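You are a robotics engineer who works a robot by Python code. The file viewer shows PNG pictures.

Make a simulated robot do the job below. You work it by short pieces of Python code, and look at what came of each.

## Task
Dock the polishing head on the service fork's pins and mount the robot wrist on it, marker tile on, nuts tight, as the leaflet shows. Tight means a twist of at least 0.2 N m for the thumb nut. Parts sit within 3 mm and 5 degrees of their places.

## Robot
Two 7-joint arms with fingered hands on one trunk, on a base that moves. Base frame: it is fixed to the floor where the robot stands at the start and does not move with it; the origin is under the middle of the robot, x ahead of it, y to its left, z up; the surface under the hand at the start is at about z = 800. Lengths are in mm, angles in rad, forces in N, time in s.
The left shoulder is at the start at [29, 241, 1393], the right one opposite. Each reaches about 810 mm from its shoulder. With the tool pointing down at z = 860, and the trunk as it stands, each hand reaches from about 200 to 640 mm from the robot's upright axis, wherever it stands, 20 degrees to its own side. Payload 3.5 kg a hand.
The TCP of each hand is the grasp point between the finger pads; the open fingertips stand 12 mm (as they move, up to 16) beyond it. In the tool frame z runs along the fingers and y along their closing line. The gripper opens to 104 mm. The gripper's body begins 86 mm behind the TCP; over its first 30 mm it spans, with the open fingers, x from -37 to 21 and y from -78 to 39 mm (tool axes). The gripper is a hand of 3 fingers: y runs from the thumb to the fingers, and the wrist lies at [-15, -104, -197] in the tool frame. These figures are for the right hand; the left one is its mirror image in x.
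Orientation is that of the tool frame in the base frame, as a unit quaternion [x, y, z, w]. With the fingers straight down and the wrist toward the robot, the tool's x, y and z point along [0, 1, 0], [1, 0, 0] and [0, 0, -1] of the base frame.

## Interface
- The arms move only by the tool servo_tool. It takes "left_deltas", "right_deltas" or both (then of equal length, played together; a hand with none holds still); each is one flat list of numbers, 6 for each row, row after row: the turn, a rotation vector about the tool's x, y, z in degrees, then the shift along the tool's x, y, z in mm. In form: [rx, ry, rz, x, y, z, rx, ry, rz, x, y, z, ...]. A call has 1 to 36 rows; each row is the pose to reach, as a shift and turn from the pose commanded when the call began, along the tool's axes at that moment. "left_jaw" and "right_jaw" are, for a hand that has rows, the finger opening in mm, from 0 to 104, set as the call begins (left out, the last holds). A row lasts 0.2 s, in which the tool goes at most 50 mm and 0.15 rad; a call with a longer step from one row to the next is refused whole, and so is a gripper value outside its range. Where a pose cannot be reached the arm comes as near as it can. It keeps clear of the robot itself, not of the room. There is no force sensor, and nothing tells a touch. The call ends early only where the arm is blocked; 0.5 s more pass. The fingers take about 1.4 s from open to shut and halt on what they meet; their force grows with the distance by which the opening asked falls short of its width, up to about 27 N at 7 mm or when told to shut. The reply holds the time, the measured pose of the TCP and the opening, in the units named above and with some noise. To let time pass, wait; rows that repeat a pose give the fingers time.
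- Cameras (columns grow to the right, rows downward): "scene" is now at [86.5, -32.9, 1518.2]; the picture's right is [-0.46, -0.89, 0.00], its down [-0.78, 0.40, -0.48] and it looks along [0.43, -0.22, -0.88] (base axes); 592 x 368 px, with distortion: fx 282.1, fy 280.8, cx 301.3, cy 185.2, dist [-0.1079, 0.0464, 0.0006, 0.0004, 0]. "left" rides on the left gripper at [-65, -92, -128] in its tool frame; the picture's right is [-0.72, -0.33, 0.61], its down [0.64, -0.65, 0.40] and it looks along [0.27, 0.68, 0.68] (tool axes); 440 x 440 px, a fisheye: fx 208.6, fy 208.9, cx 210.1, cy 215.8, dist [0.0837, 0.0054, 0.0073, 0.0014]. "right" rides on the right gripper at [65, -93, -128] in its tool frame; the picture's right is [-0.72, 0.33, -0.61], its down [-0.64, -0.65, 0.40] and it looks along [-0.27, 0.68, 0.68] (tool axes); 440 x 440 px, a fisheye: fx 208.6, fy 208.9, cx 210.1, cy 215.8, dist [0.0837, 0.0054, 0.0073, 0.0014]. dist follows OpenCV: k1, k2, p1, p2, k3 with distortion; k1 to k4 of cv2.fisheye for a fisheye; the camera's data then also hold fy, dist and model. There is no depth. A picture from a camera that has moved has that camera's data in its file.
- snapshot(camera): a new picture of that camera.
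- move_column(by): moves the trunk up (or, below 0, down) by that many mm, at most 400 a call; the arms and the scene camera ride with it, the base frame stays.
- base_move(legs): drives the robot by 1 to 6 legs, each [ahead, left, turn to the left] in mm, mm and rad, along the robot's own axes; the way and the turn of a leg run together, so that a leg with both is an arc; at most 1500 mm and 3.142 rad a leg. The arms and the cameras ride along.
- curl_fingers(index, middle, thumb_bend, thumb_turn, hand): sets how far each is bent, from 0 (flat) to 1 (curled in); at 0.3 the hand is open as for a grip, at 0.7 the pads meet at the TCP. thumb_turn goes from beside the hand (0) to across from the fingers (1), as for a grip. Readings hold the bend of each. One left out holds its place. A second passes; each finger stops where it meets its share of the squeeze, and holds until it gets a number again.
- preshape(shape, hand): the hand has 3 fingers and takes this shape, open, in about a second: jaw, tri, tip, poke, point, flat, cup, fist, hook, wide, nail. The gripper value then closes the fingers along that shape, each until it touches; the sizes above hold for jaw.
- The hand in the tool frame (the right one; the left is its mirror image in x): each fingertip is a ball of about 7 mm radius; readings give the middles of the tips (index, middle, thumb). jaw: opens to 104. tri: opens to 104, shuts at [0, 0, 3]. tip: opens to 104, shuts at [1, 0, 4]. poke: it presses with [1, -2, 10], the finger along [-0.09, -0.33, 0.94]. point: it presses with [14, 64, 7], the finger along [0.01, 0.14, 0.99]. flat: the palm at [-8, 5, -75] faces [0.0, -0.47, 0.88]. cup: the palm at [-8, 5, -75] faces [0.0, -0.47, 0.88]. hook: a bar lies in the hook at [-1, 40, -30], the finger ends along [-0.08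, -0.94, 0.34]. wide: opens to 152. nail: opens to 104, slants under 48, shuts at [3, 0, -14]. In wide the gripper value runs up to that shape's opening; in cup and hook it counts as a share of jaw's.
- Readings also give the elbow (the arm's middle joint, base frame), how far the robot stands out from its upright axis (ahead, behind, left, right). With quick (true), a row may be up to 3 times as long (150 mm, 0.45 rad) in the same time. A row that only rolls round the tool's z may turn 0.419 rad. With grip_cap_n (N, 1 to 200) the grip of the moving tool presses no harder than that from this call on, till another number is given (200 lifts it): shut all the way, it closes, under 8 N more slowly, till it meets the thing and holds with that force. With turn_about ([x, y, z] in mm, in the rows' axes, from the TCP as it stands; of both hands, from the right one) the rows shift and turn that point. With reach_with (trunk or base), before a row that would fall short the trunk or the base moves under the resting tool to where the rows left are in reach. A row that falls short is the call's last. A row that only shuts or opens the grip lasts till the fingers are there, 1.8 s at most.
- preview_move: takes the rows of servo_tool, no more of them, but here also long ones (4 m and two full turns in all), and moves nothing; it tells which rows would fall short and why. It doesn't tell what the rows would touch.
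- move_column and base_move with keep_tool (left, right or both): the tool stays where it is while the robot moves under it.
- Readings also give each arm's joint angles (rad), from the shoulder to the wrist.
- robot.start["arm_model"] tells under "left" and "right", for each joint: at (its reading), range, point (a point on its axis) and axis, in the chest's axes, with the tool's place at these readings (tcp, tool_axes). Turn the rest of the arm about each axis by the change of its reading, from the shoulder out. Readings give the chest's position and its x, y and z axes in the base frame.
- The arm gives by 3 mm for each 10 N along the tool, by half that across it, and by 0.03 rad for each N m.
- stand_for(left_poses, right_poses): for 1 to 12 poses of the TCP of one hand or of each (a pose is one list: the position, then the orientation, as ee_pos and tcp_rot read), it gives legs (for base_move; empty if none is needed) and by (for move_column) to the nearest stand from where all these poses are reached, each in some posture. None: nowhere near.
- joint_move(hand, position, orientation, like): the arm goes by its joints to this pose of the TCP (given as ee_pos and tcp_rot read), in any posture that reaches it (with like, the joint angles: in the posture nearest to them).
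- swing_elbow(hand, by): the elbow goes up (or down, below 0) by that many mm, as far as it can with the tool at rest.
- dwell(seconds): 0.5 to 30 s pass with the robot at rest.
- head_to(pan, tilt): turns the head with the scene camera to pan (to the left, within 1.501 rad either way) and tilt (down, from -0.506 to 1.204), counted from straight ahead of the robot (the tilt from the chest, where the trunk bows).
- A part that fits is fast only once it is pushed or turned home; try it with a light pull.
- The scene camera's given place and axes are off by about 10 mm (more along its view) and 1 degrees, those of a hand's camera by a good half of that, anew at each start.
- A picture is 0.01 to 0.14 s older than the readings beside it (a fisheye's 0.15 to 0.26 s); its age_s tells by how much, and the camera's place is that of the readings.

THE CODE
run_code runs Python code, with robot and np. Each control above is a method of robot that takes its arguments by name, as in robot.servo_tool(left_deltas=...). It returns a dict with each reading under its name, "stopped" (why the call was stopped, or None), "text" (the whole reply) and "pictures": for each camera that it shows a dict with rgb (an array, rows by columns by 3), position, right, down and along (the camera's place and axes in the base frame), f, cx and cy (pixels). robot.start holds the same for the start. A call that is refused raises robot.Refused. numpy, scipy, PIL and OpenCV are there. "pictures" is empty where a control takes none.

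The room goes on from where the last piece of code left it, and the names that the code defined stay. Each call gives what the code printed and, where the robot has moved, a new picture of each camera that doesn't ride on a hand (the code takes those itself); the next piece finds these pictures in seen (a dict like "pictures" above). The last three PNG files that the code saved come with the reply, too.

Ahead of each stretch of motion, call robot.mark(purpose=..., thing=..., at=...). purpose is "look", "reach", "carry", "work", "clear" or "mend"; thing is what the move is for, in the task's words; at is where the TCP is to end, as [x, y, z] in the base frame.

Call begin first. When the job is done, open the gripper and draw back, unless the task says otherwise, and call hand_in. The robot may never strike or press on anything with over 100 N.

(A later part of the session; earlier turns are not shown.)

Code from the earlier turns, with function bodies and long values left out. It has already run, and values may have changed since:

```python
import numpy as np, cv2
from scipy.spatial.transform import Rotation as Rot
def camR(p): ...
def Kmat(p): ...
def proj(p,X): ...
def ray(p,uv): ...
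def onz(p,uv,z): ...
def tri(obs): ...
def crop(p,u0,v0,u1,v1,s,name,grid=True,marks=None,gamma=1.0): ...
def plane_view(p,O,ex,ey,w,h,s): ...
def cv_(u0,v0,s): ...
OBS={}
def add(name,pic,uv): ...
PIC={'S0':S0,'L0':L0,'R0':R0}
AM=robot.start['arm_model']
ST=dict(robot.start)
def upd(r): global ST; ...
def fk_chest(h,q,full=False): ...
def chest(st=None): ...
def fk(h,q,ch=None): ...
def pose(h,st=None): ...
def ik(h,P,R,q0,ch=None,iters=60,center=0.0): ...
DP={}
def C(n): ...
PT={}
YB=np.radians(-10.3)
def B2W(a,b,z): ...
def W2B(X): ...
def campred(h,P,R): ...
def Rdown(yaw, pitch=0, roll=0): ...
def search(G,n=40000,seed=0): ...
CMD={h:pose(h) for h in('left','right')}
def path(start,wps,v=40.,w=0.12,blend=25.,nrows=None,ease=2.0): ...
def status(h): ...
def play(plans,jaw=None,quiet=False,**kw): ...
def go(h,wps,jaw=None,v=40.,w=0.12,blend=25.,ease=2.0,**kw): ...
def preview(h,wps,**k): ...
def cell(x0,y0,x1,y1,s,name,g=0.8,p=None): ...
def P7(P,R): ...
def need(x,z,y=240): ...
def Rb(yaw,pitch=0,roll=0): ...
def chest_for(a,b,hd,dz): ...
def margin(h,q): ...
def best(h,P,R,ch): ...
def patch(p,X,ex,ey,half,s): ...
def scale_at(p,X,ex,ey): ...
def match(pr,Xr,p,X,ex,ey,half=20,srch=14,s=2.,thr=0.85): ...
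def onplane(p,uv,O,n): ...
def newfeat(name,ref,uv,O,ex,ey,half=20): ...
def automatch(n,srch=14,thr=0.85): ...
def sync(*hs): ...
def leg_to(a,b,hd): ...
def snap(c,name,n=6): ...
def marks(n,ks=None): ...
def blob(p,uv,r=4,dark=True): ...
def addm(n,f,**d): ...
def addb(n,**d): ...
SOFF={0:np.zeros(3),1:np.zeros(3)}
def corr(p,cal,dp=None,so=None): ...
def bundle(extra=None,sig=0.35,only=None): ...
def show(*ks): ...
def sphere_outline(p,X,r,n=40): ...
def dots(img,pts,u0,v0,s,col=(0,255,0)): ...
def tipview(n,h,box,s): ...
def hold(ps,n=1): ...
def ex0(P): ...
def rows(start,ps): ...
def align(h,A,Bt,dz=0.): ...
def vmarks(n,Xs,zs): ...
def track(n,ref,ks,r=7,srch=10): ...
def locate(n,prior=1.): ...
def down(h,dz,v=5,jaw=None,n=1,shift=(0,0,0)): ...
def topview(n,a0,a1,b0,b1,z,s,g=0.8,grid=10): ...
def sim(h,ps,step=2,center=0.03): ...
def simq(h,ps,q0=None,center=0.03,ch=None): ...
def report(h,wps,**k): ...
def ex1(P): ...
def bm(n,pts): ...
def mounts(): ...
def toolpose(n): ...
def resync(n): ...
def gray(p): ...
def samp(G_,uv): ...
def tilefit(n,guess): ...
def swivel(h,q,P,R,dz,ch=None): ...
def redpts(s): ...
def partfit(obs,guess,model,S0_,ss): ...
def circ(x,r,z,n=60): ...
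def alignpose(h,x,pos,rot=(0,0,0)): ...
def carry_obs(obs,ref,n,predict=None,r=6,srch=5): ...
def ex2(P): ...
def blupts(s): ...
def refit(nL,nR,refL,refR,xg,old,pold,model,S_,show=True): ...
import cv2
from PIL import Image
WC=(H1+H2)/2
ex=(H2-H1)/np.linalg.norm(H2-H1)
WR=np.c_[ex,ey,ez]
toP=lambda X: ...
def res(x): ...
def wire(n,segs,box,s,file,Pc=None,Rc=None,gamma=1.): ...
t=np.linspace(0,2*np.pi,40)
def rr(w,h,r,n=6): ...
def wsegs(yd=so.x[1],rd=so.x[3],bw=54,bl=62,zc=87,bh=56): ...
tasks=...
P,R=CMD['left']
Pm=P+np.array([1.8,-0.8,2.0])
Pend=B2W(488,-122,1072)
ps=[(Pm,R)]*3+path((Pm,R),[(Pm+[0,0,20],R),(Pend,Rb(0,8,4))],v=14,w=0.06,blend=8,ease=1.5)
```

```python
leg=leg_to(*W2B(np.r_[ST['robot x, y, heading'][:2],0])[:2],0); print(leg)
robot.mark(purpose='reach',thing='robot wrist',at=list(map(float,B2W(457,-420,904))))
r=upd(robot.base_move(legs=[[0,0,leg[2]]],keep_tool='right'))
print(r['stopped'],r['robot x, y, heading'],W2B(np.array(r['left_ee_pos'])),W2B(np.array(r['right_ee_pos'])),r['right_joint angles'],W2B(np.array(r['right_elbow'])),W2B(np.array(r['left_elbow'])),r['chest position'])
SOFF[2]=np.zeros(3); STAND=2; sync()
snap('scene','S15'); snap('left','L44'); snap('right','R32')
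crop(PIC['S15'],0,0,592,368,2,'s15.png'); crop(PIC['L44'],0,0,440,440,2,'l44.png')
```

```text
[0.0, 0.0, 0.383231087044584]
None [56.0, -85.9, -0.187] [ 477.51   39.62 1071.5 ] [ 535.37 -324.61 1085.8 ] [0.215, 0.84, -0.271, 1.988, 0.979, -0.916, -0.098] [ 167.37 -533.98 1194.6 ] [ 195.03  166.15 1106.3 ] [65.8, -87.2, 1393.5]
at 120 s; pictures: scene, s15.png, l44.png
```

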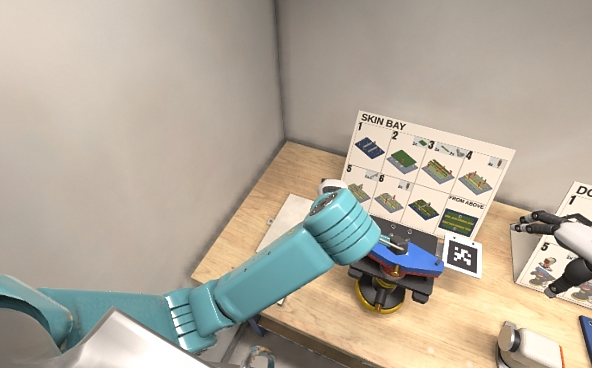

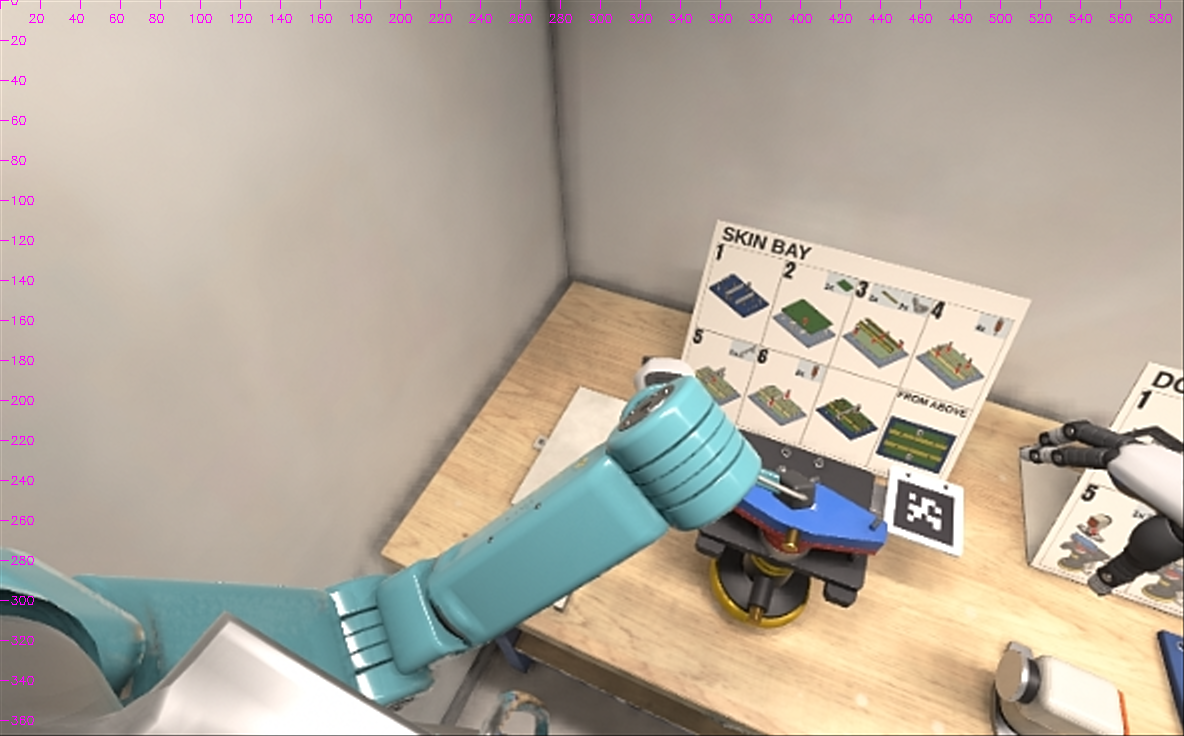

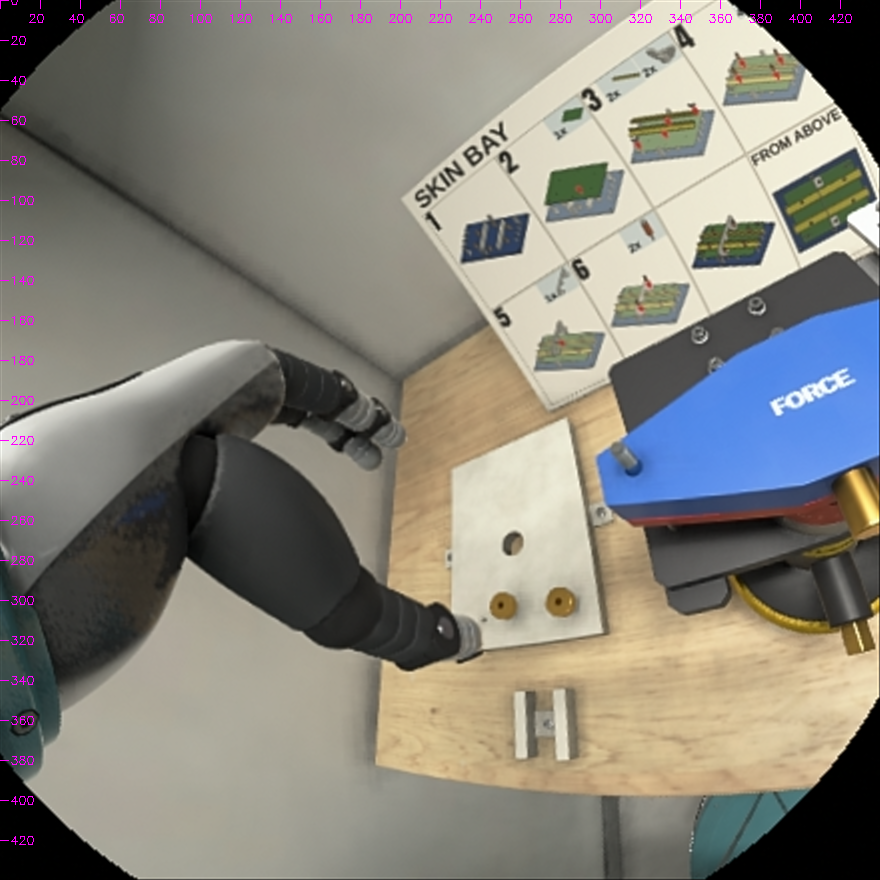

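```python
for n in ['R31','L43','S14','S15','L44','R32']:
    print(n,automatch(n,srch=10))
    try: locate(n,3)
    except Exception as e: print(e)
KS=['sLt','sRt','nut1','nut2','sc1','sc2','sc3','sc4','pinRt','pinLt','tg1','tg2','tg3','tg4','wrH1','wrH2','trayscrewR','trayc1','trayc2']
crop(PIC['L44'],210,130,440,340,4,'a.png',marks=marks('L44',KS))
crop(PIC['R32'],0,50,190,290,4.5,'b.png',marks=marks('R32',KS))
crop(PIC['S15'],340,200,592,368,4,'c.png',marks=marks('S15',KS))
```

```text
R31 33
R31 33 med 0.04 max 0.26 [-0.02  0.05  0.07] [ 0.53 -0.87  0.7 ]
L43 19
L43 19 med 0.08 max 0.29 [ 0.61  0.21 -0.07] [-0.75  1.22 -1.44]
S14 24
S14 24 med 0.06 max 0.09 [-0.02 -0.   -0.01] [ 0.02  0.22 -0.27]
S15 20
S15 20 med 0.04 max 0.12 [ 0.02 -0.    0.01] [ 0.57 -0.3  -0.69]
L44 19
L44 19 med 0.07 max 0.16 [0.03 0.1  0.01] [-0.09  0.8   0.07]
R32 33
R32 33 med 0.04 max 0.45 [-0.05  0.05  0.01] [-0.07 -1.1   0.47]
at 120 s; pictures: a.png, b.png, c.png
```

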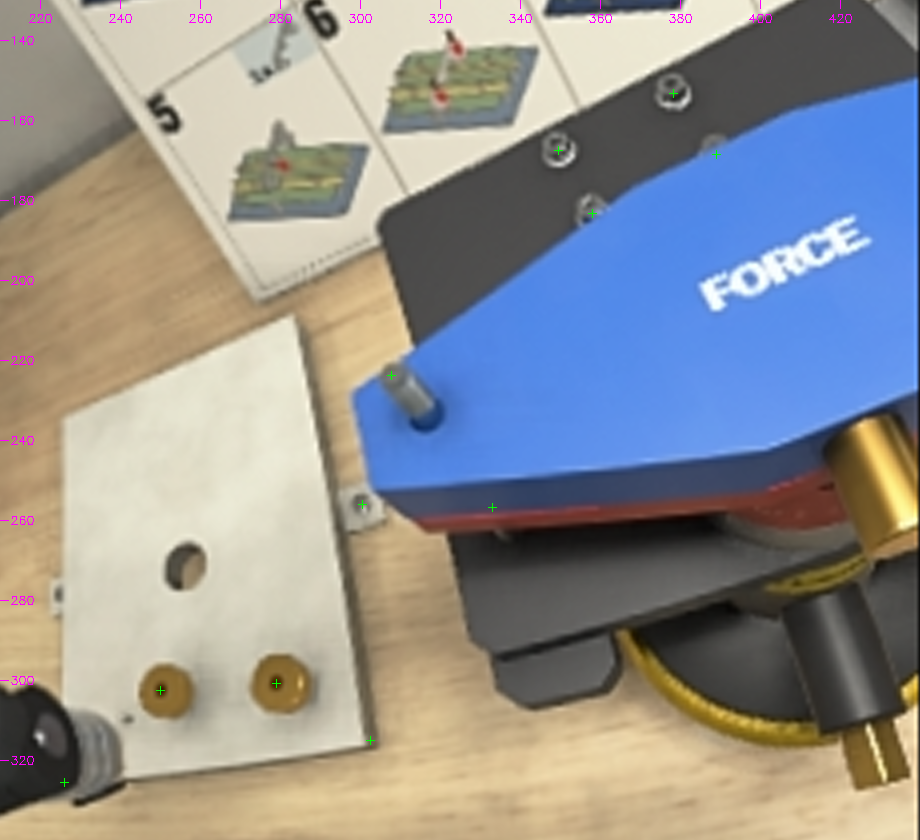

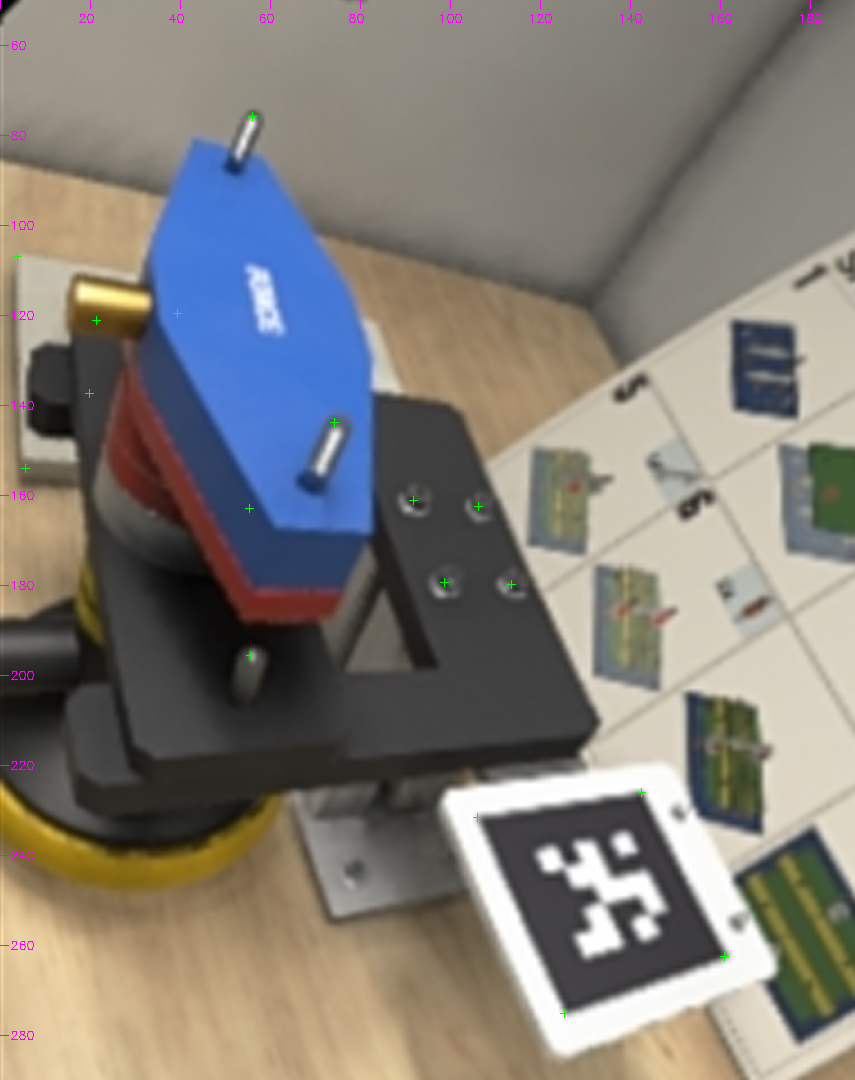

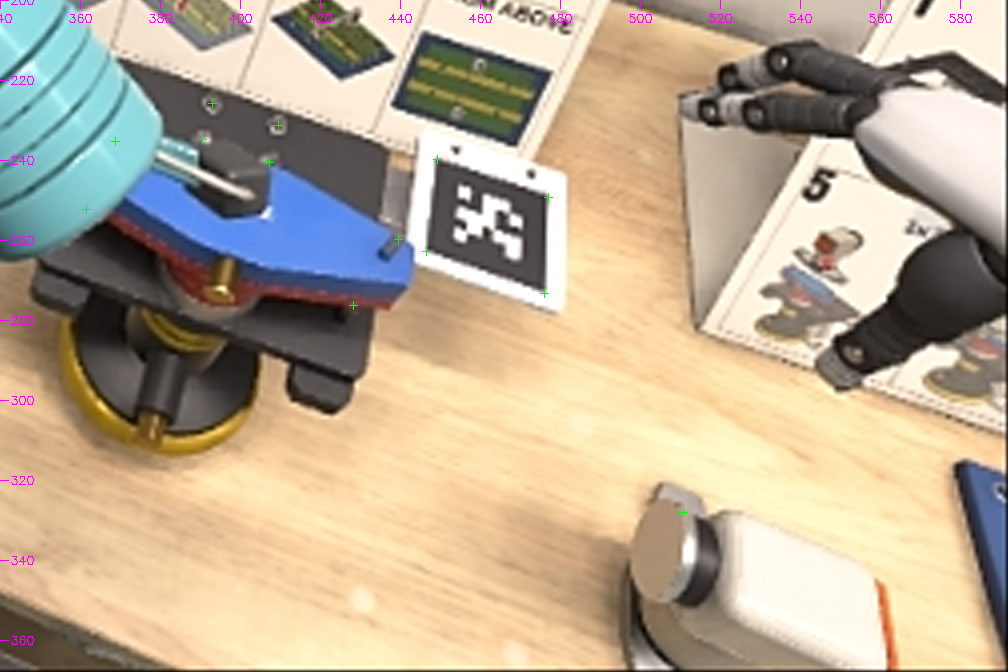

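```python
automatch('R30',srch=8); locate('R30',2)
automatch('L42',srch=8); locate('L42',2)
Pl,Rl=toolpose('L42'); print(W2B(Pl))
def planeview(n,P,R,xoff,yr=(-110,90),zr=(-170,30),s=4.5):
    ys=np.arange(yr[0],yr[1],1/s); zs=np.arange(zr[0],zr[1],1/s); Y,Z=np.meshgrid(ys,zs)
    X=P+np.stack([xoff+0*Y,Y,Z],-1)@R.T; uv=proj(C(n),X).astype(np.float32)
    im=cv2.remap(np.ascontiguousarray(PIC[n]['rgb']),uv[...,0],uv[...,1],cv2.INTER_CUBIC)
    im=(255*(im/255.)**0.7).astype(np.uint8)
    for y in range(-100,90,20):
        x=int((y-yr[0])*s); cv2.line(im,(x,0),(x,im.shape[0]),(255,0,255),1); cv2.putText(im,str(y),(x+2,12),0,0.4,(255,255,0),1)
    for z in range(-160,30,20):
        y=int((z-zr[0])*s); cv2.line(im,(0,y),(im.shape[1],y),(255,0,255),1); cv2.putText(im,str(z),(2,y-2),0,0.4,(255,255,0),1)
    return im
Image.fromarray(planeview('R30',Pl,Rl,-6)).save('a.png')
```

```text
R30 34 med 0.04 max 0.27 [-0.05  0.03  0.06] [ 0.61 -0.62  0.47]
L42 13 med 0.07 max 0.15 [ 0.    0.02 -0.  ] [-0.37  0.59  1.07]
[ 488.15 -129.82 1028.91]
at 120 s; pictures: a.png
```

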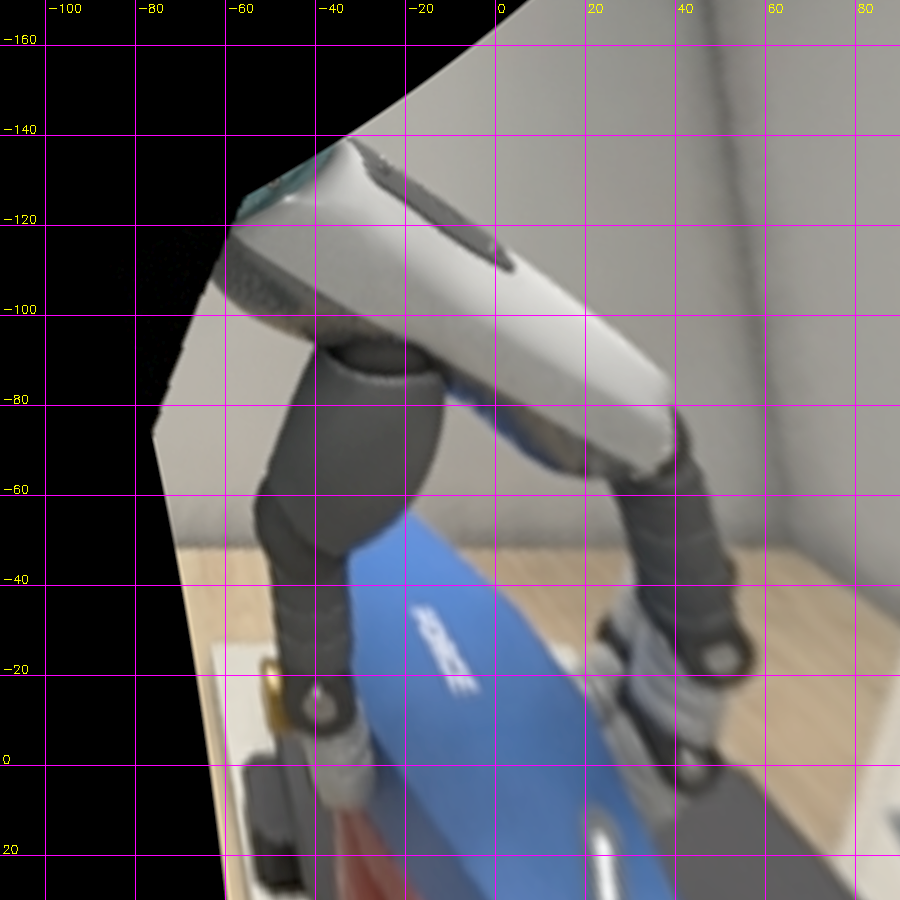

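```python
Wyaw=np.degrees(np.arctan2(ex[1],ex[0])-YB)
Gw=WC+WR@np.array([0,11.5,97.]); print(W2B(Gw),Wyaw)
Rw=Rb(90+Wyaw)
psR=report('right',[(Gw+[0,0,120]+B2W(8,10,0),Rb(80+Wyaw,2)),(Gw+[0,0,58],Rw)],v=30,w=0.11,blend=30)
N2=PT['nut2'].copy()
psL=report('left',[(B2W(488,88,1000),Rb(14,3,1)),(N2+[0,0,45],Rb(12))],v=30,w=0.11,blend=30)
n=max(len(psR),len(psL))
psR=path(CMD['right'],[(Gw+[0,0,120]+B2W(8,10,0),Rb(80+Wyaw,2)),(Gw+[0,0,58],Rw)],v=30,w=0.11,blend=30,nrows=n)
psL=path(CMD['left'],[(B2W(488,88,1000),Rb(14,3,1)),(N2+[0,0,45],Rb(12))],v=30,w=0.11,blend=30,nrows=n)
print(robot.preview_move(right_deltas=rows(CMD['right'],psR),left_deltas=rows(CMD['left'],psL))['text'])
print([W2B(p).round() for p,_ in psL])
```

```text
[ 457.32 -420.44  906.4 ] -2.4668542032500347
12 0 elbow b range -563.0 -537.0 zmin 1198.0 q4max 1.98 q6min -1.35 err 0.0 end [ 0.39  0.9  -0.49  1.39  1.61 -1.35 -1.5 ] [ 194. -542. 1216.]
12 0.03 elbow b range -564.0 -538.0 zmin 1199.0 q4max 1.98 q6min -1.33 err 0.0 end [ 0.4   0.91 -0.53  1.39  1.64 -1.33 -1.5 ] [ 195. -545. 1220.]
9 0 elbow b range 172.0 234.0 zmin 1101.0 q4max 2.1 q6min -1.84 err 0.0 end [ 0.1   0.27 -0.57  1.66 -0.22 -1.14  0.88] [ 148.  231. 1101.]
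9 0.03 elbow b range 164.0 224.0 zmin 1097.0 q4max 2.1 q6min -1.82 err 0.0 end [ 0.09  0.24 -0.53  1.66 -0.23 -1.13  0.85] [ 144.  224. 1099.]
every row is in reach
left fingertips at the last pose, as now bent (base frame): [[551.0, -1.0, 876.0], [550.0, 16.0, 876.0], [451.0, 2.0, 877.0]]
right fingertips at the last pose, as now bent (base frame): [[382.0, -438.0, 961.0], [399.0, -441.0, 960.0], [362.0, -554.0, 962.0]]
[array([ 478.,   43., 1067.]), array([ 480.,   51., 1054.]), array([ 483.,   63., 1037.]), array([ 485.,   74., 1020.]), array([ 487.,   83., 1002.]), array([488.,  88., 982.]), array([489.,  90., 962.]), array([490.,  91., 941.]), array([491.,  92., 921.]), array([492.,  93., 900.]), array([492.,  94., 885.]), array([492.,  94., 880.])]
at 120 s; pictures: scene
```

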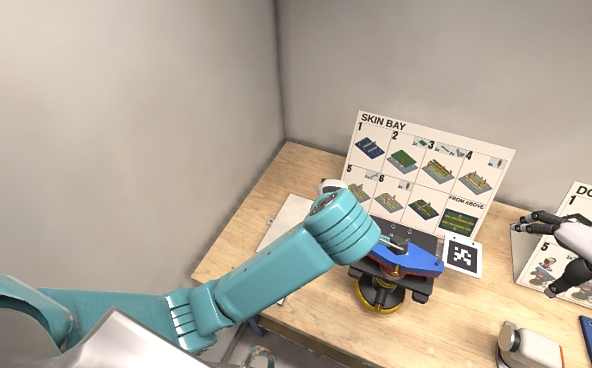

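```python
robot.mark(purpose='look',thing='robot wrist',at=list(map(float,CMD['right'][0])))
r=upd(robot.head_to(pan=-0.12,tilt=0.92))
psL=path(CMD['left'],[(B2W(488,88,1000),Rb(8,3,1)),(N2+[0,0,45],Rb(0))],v=30,w=0.11,blend=30,nrows=n)
robot.mark(purpose='reach',thing='robot wrist and thumb nut',at=list(map(float,Gw)))
r=play({'right':hold(psR,1),'left':hold(psL,1)},{'left':48,'right':104})
snap('scene','S16'); snap('left','L45'); snap('right','R33')
crop(PIC['S16'],0,0,592,368,2,'a.png'); crop(PIC['L45'],0,0,440,440,2,'b.png'); crop(PIC['R33'],0,0,440,440,2,'c.png')
```

```text
right t 124.6 P [ 375.3 -496.5  962.7] bench [ 458.03 -421.39  962.7 ] err [ 0.53 -1.07 -1.7 ] rot err [ 0.09 -0.24 -0.09] w 103.4 q [ 0.38  0.89 -0.47  1.37  1.6  -1.35 -1.51] chest [  65.7  -87.2 1394. ] stopped None
left t 124.6 P [500.7   4.4 880.7] bench [491.84  93.86 880.7 ] err [-0.53 -0.27  1.1 ] rot err [ 0.07 -0.09  0.16] w 47.8 q [ 0.11  0.34 -0.58  1.67 -0.07 -1.03  0.7 ] chest [  65.7  -87.2 1394. ] stopped None
at 125 s; pictures: scene, a.png, b.png, c.png
```

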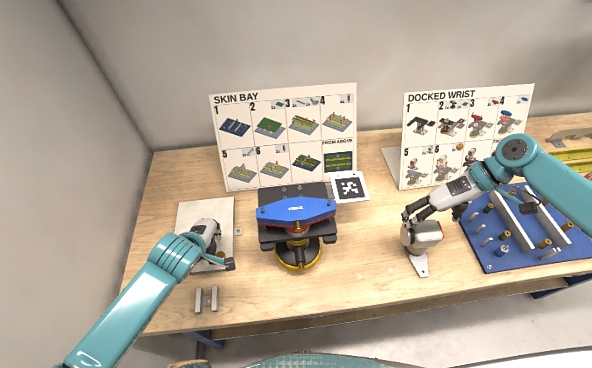

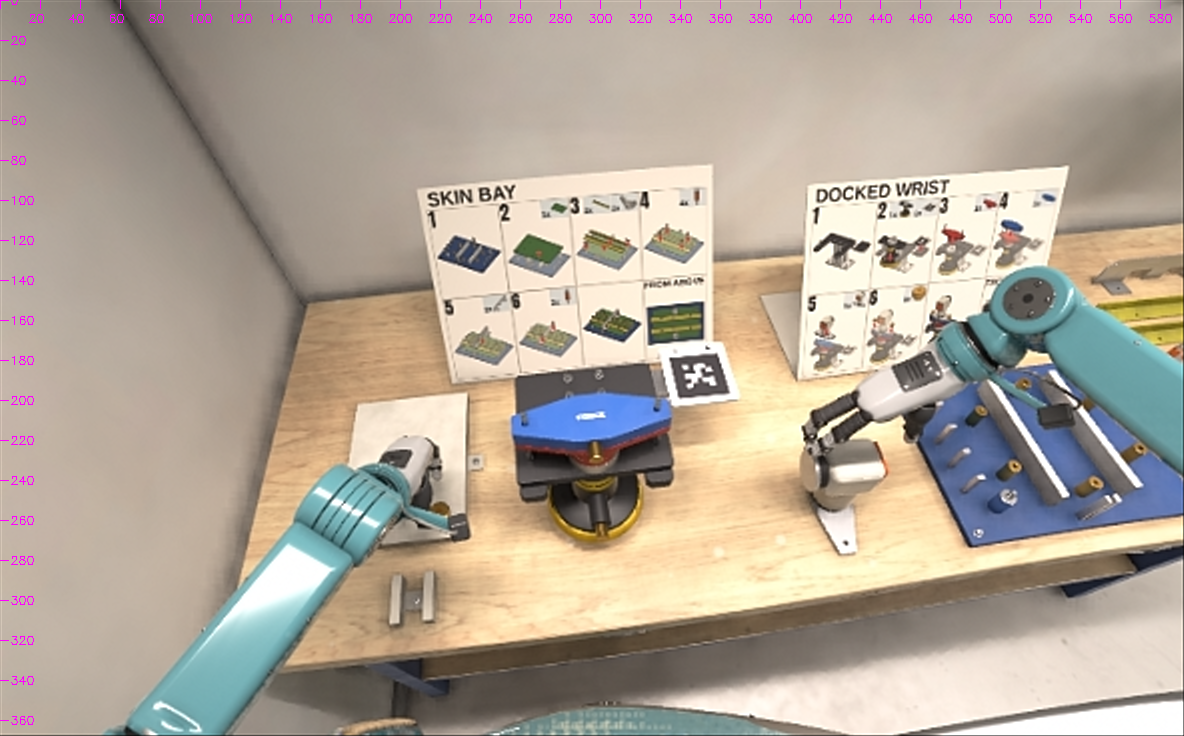

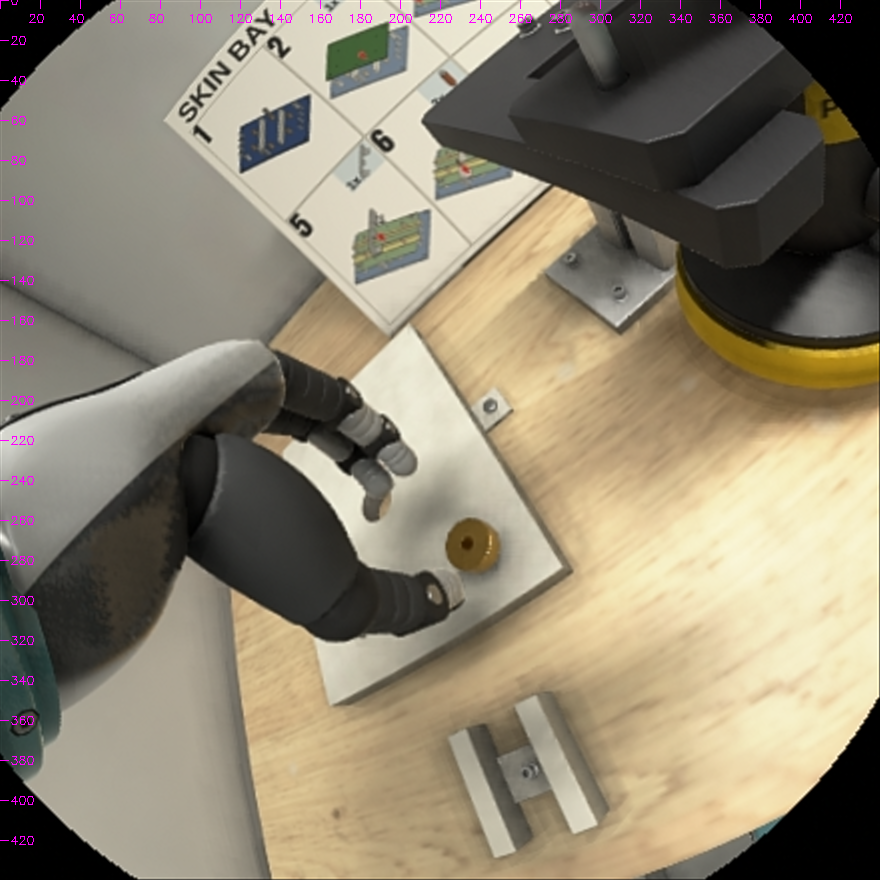

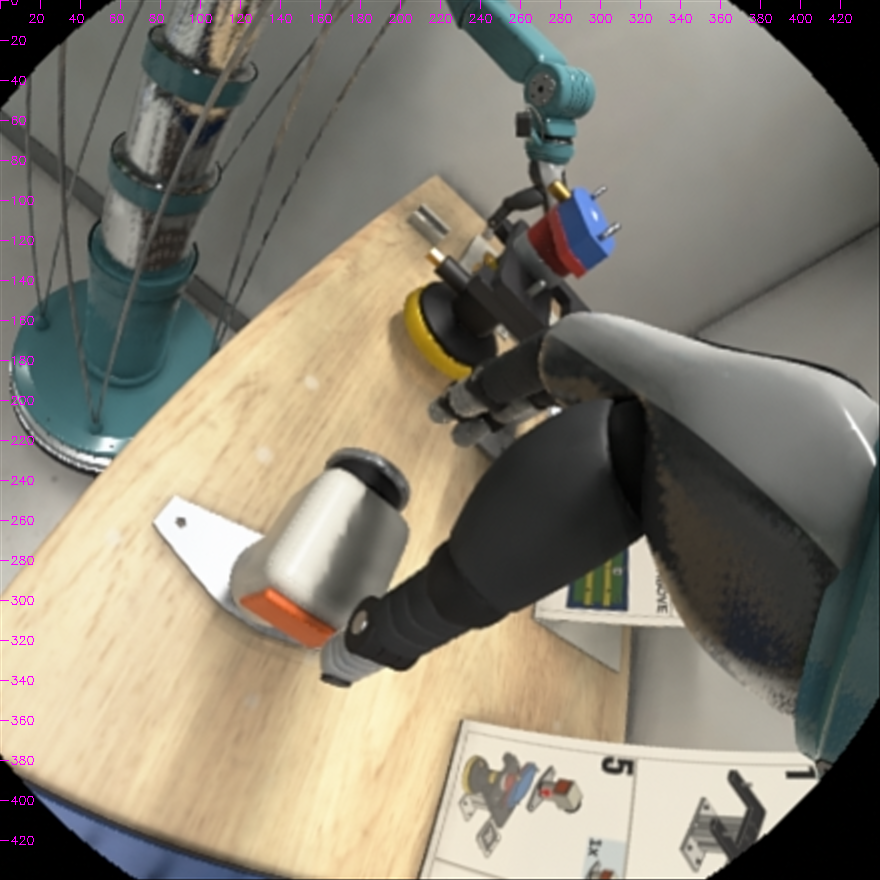

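```python
for n_ in ['S16','L45','R33']:
    print(n_,automatch(n_,srch=10))
    try: locate(n_,2)
    except Exception as e: print(e)
wire('R33',wsegs(),(65,210,225,345),6,'a.png')
crop(PIC['L45'],210,245,265,300,16,'b.png',marks=marks('L45',['nut2']))
crop(PIC['R33'],215,350,320,440,9,'c.png')
for n_ in ['L45','R33']:
    P,R=toolpose(n_); h=PIC[n_]['cam']; print(W2B(P),W2B(P-CMD[h][0]),np.degrees(Rot.from_matrix(R@CMD[h][1].T).as_rotvec()))
```

```text
S16 38
S16 38 med 0.04 max 0.15 [-0.01 -0.01 -0.01] [-0.07  0.09 -0.09]
L45 7
L45 7 med 0.06 max 0.08 [ 0.04 -0.1  -0.04] [-0.14 -0.13  0.61]
R33 4
R33 4 med 0.06 max 0.07 [ 0.05  0.04 -0.  ] [-0.85  0.21  0.78]
[491.77  93.15 881.02] [-0.55 -1.06  1.42] [ 0.08 -0.23  0.15]
[ 458.2  -420.15  964.57] [0.88 0.29 0.18] [ 0.18 -0.26 -0.23]
at 125 s; pictures: a.png, b.png, c.png
```

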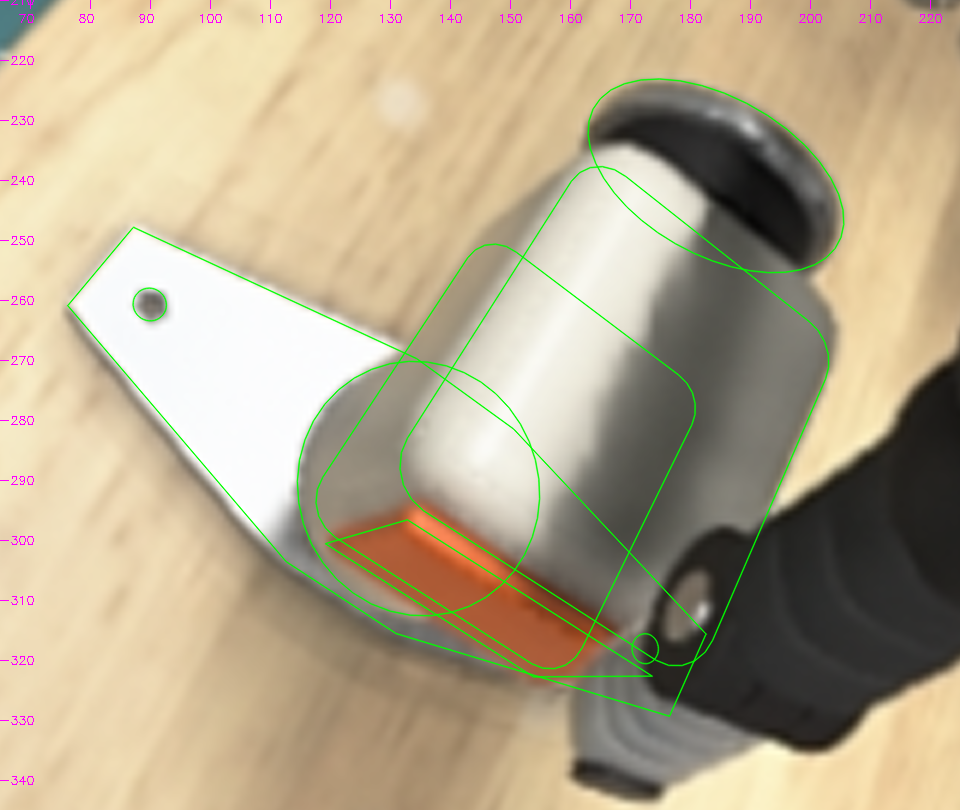

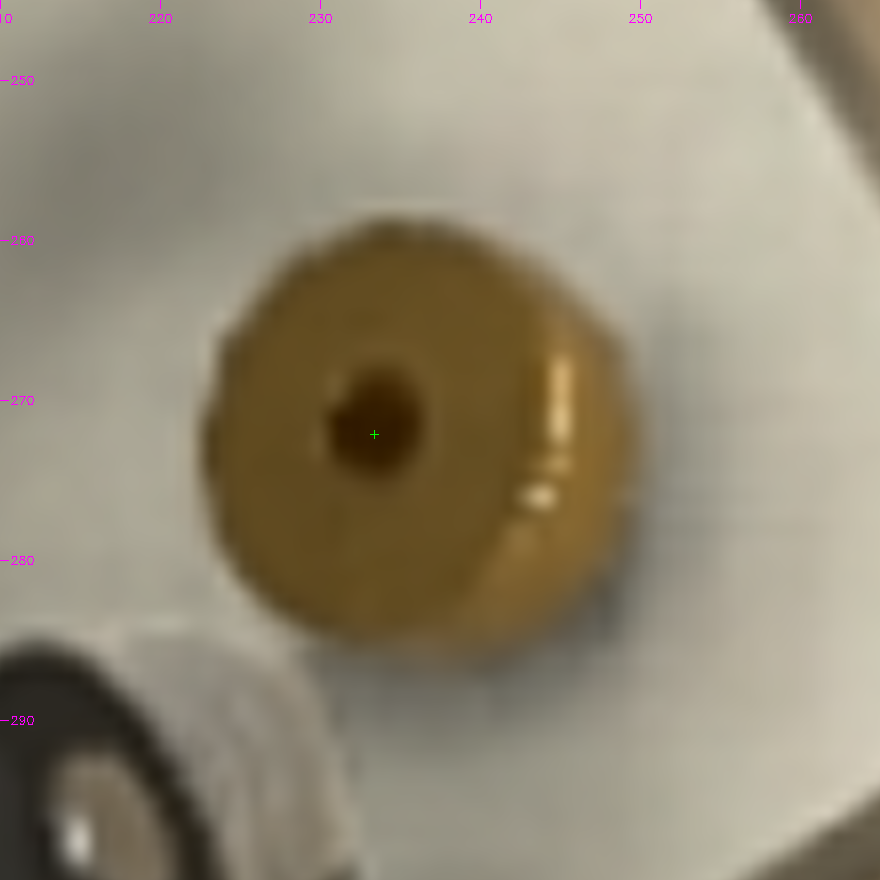

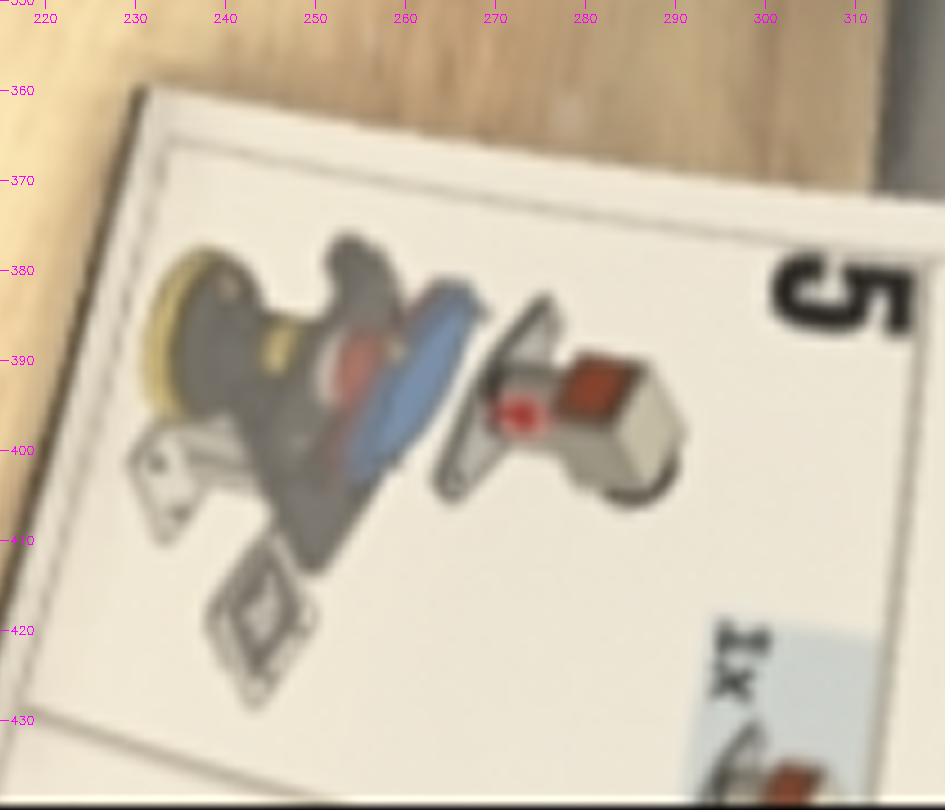

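```python
addb('L45',nut2=((233.4,271.5),4.5)); addb('L44',nut2=(tuple(marks('L44',['nut2'])[0]),2.5),nut1=(tuple(marks('L44',['nut1'])[0]),2.5))
for k in ['nut1','nut2']:
    X,e=tri([(C(n_),uv) for n_,uv in OBS[k]]); print(k,W2B(X),len(e),np.abs(e).max())
locate('L45',2)
N2=onz(C('L45'),OBS['nut2'][-2][1] if OBS['nut2'][-1][0]=='L44' else OBS['nut2'][-1][1],834.6); print(W2B(N2))
def nsegs(r=13,h=10,rb=7,H=17): return [np.c_[r*np.cos(t),r*np.sin(t),0*t],np.c_[r*np.cos(t),r*np.sin(t),-h+0*t],np.c_[3*np.cos(t),3*np.sin(t),0*t],np.c_[rb*np.cos(t),rb*np.sin(t),-H+0*t]]
wire('L45',nsegs(),(210,245,265,300),16,'a.png',N2,np.eye(3),gamma=0.7)
for n_,p in PIC.items():
    c=C(n_); uv=proj(c,PT['nut2']); v=PT['nut2']-c['position']
    if v@c['along']>0 and 10<uv[0]<p['rgb'].shape[1]-10 and 10<uv[1]<p['rgb'].shape[0]-10 and np.linalg.norm(v)<450 and -v[2]/np.linalg.norm(v)<0.8: print(n_,round(np.linalg.norm(v)),round(np.degrees(np.arcsin(-v[2]/np.linalg.norm(v)))),uv.round(),end=' | ')
```

```text
nut2 [-0.01  0.25] nut2 [-0.02 -0.13] nut1 [ 0.1  -0.07] nut1 [499.49 156.08 834.52] 12 0.3
nut2 [492.35  94.28 834.53] 17 0.6
L45 8 med 0.05 max 0.11 [ 0.04 -0.08 -0.05] [-0.45  0.03  0.76]
[492.37  94.19 834.6 ]
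L16 253 38 [214. 183.] | L17 229 31 [192. 164.] | L18 230 31 [191. 163.] | L19 246 37 [209. 177.] | L31 439 47 [193. 339.] | L32 430 46 [191. 341.] | L33 427 46 [190. 341.] |
at 125 s; pictures: a.png
```

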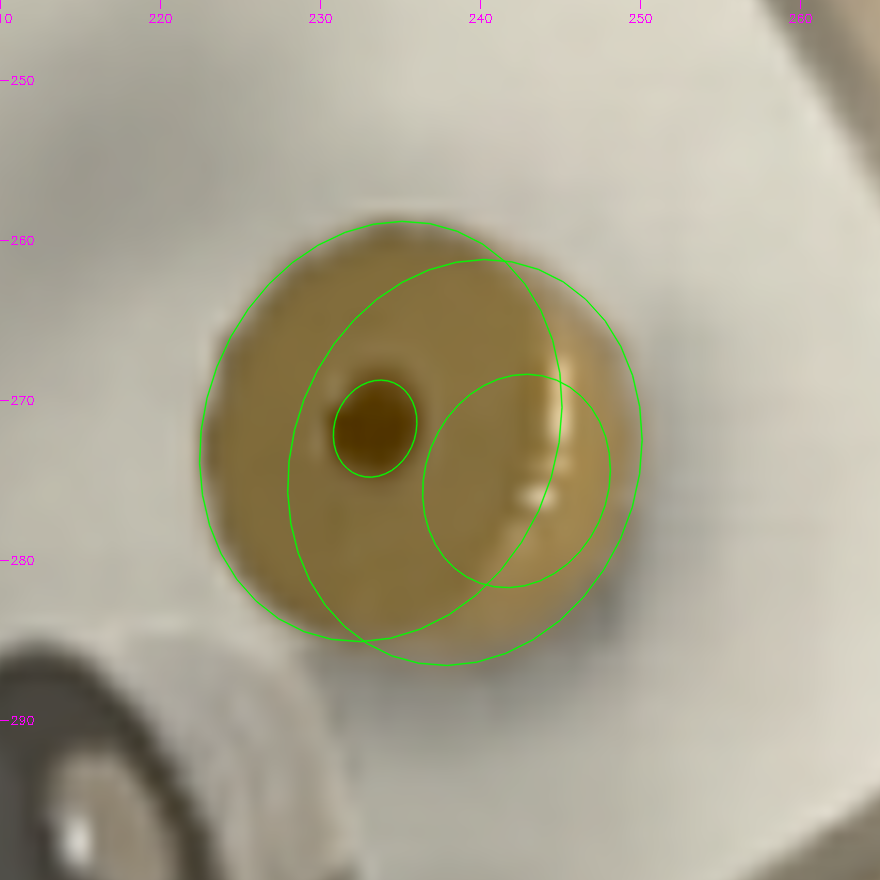

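```python
for n_ in ['L17','L16']:
    print(n_ in DP, marks(n_,['nut1','nut2']))
im1=crop(PIC['L17'],150,135,220,205,13,'a.png',gamma=0.7)
im=wire('L17',nsegs(),(150,135,220,205),13,'b.png',N2,np.eye(3),gamma=0.7)
show('trayc1','trayc2')
```

```text
True [array([154.72, 198.12]), array([192.33, 164.02])]
True [array([177.79, 211.66]), array([213.9 , 182.52])]
trayc1 [461.99 232.28 816.5 ] | trayc2 [464.11  62.85 812.06] |
at 125 s; pictures: a.png, b.png
```

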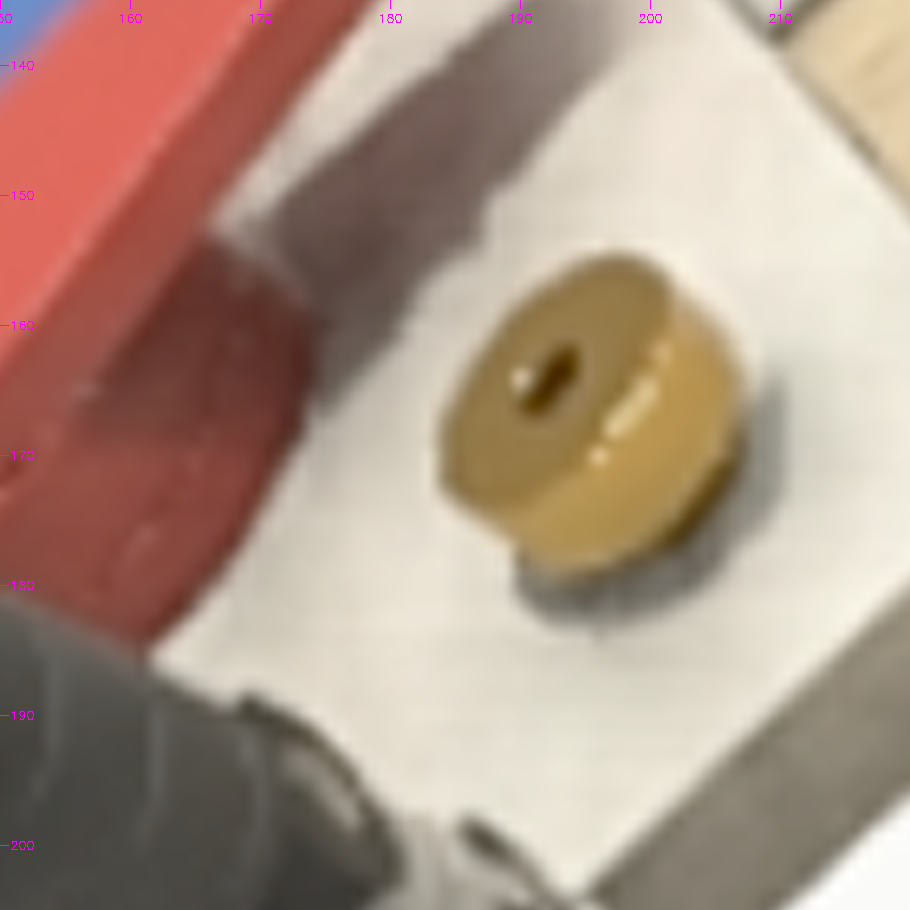

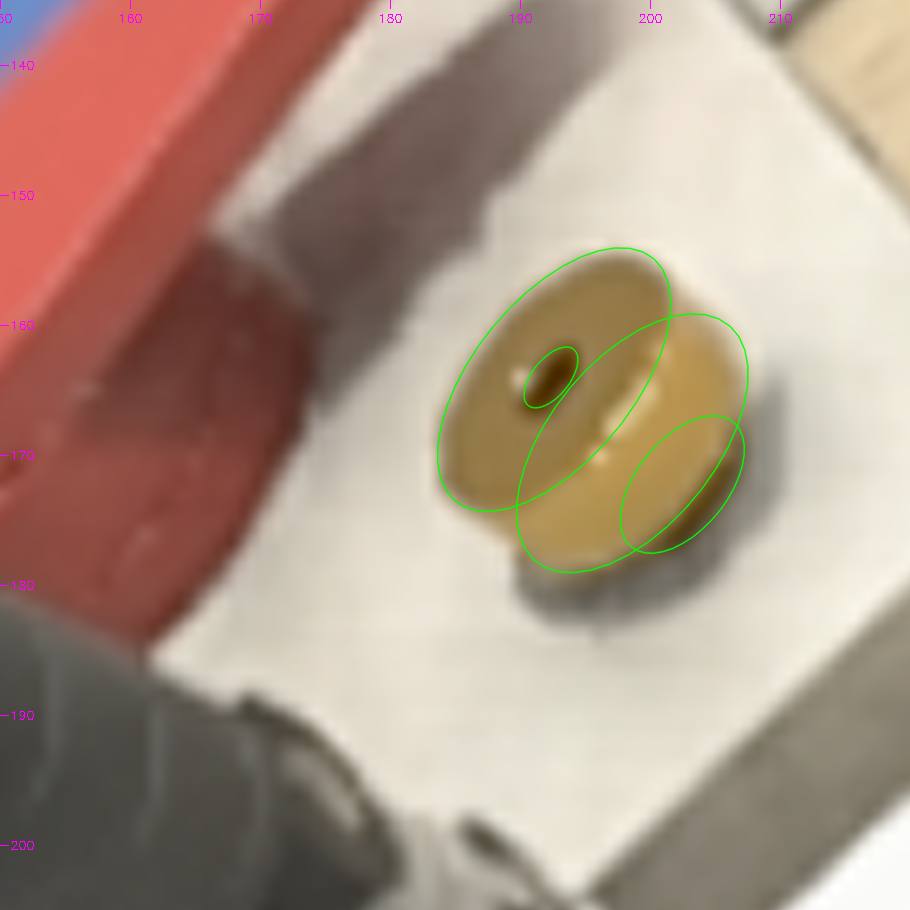

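```python
GR=Gw+B2W(-0.8,-0.3,0); GL=N2+B2W(0.6,-1.8+1.0,0)+[0,0,833.1-834.6-1.2]
robot.mark(purpose='reach',thing='robot wrist and thumb nut',at=list(map(float,GR)))
r=play({'right':hold(path(CMD['right'],[(GR,Rw)],nrows=6,ease=1.5),1),'left':hold(path(CMD['left'],[(GL,Rb(0))],nrows=6,ease=1.5),1)},{'left':42})
snap('left','L46'); snap('right','R34')
for n_ in ['L46','R34']:
    print(n_,automatch(n_,srch=10))
wire('R34',wsegs(),(70,160,290,360),4.5,'a.png')
wire('L46',nsegs(),(160,195,270,325),7,'b.png',N2,np.eye(3),gamma=0.7)
print(ST['left_fingertips'],ST['right_fingertips'])
```

```text
right t 126.1 P [ 374.6 -495.7  907.3] bench [ 457.2  -420.73  907.3 ] err [ 0.67 -0.11  0.9 ] rot err [ 0.2  -0.25 -0.2 ] w 103.4 q [ 0.39  0.78 -0.5   1.18  1.56 -1.3  -1.66] chest [  65.7  -86.9 1394. ] stopped None
left t 126.1 P [501.4   3.4 831.7] bench [492.71  93.   831.7 ] err [-0.32 -0.35 -0.2 ] rot err [ 0.07 -0.09  0.16] w 41.7 q [ 0.12  0.29 -0.59  1.48 -0.12 -0.87  0.72] chest [  65.7  -86.9 1394. ] stopped None
L46 8
R34 4
[[-6.6, 28.3, 4.0], [11.2, 28.5, 4.1], [-0.2, -29.0, 3.2]] [[5.0, 60.5, 2.1], [-10.9, 59.4, 3.9], [0.6, -59.3, 2.3]]
at 126 s; pictures: scene, a.png, b.png
```

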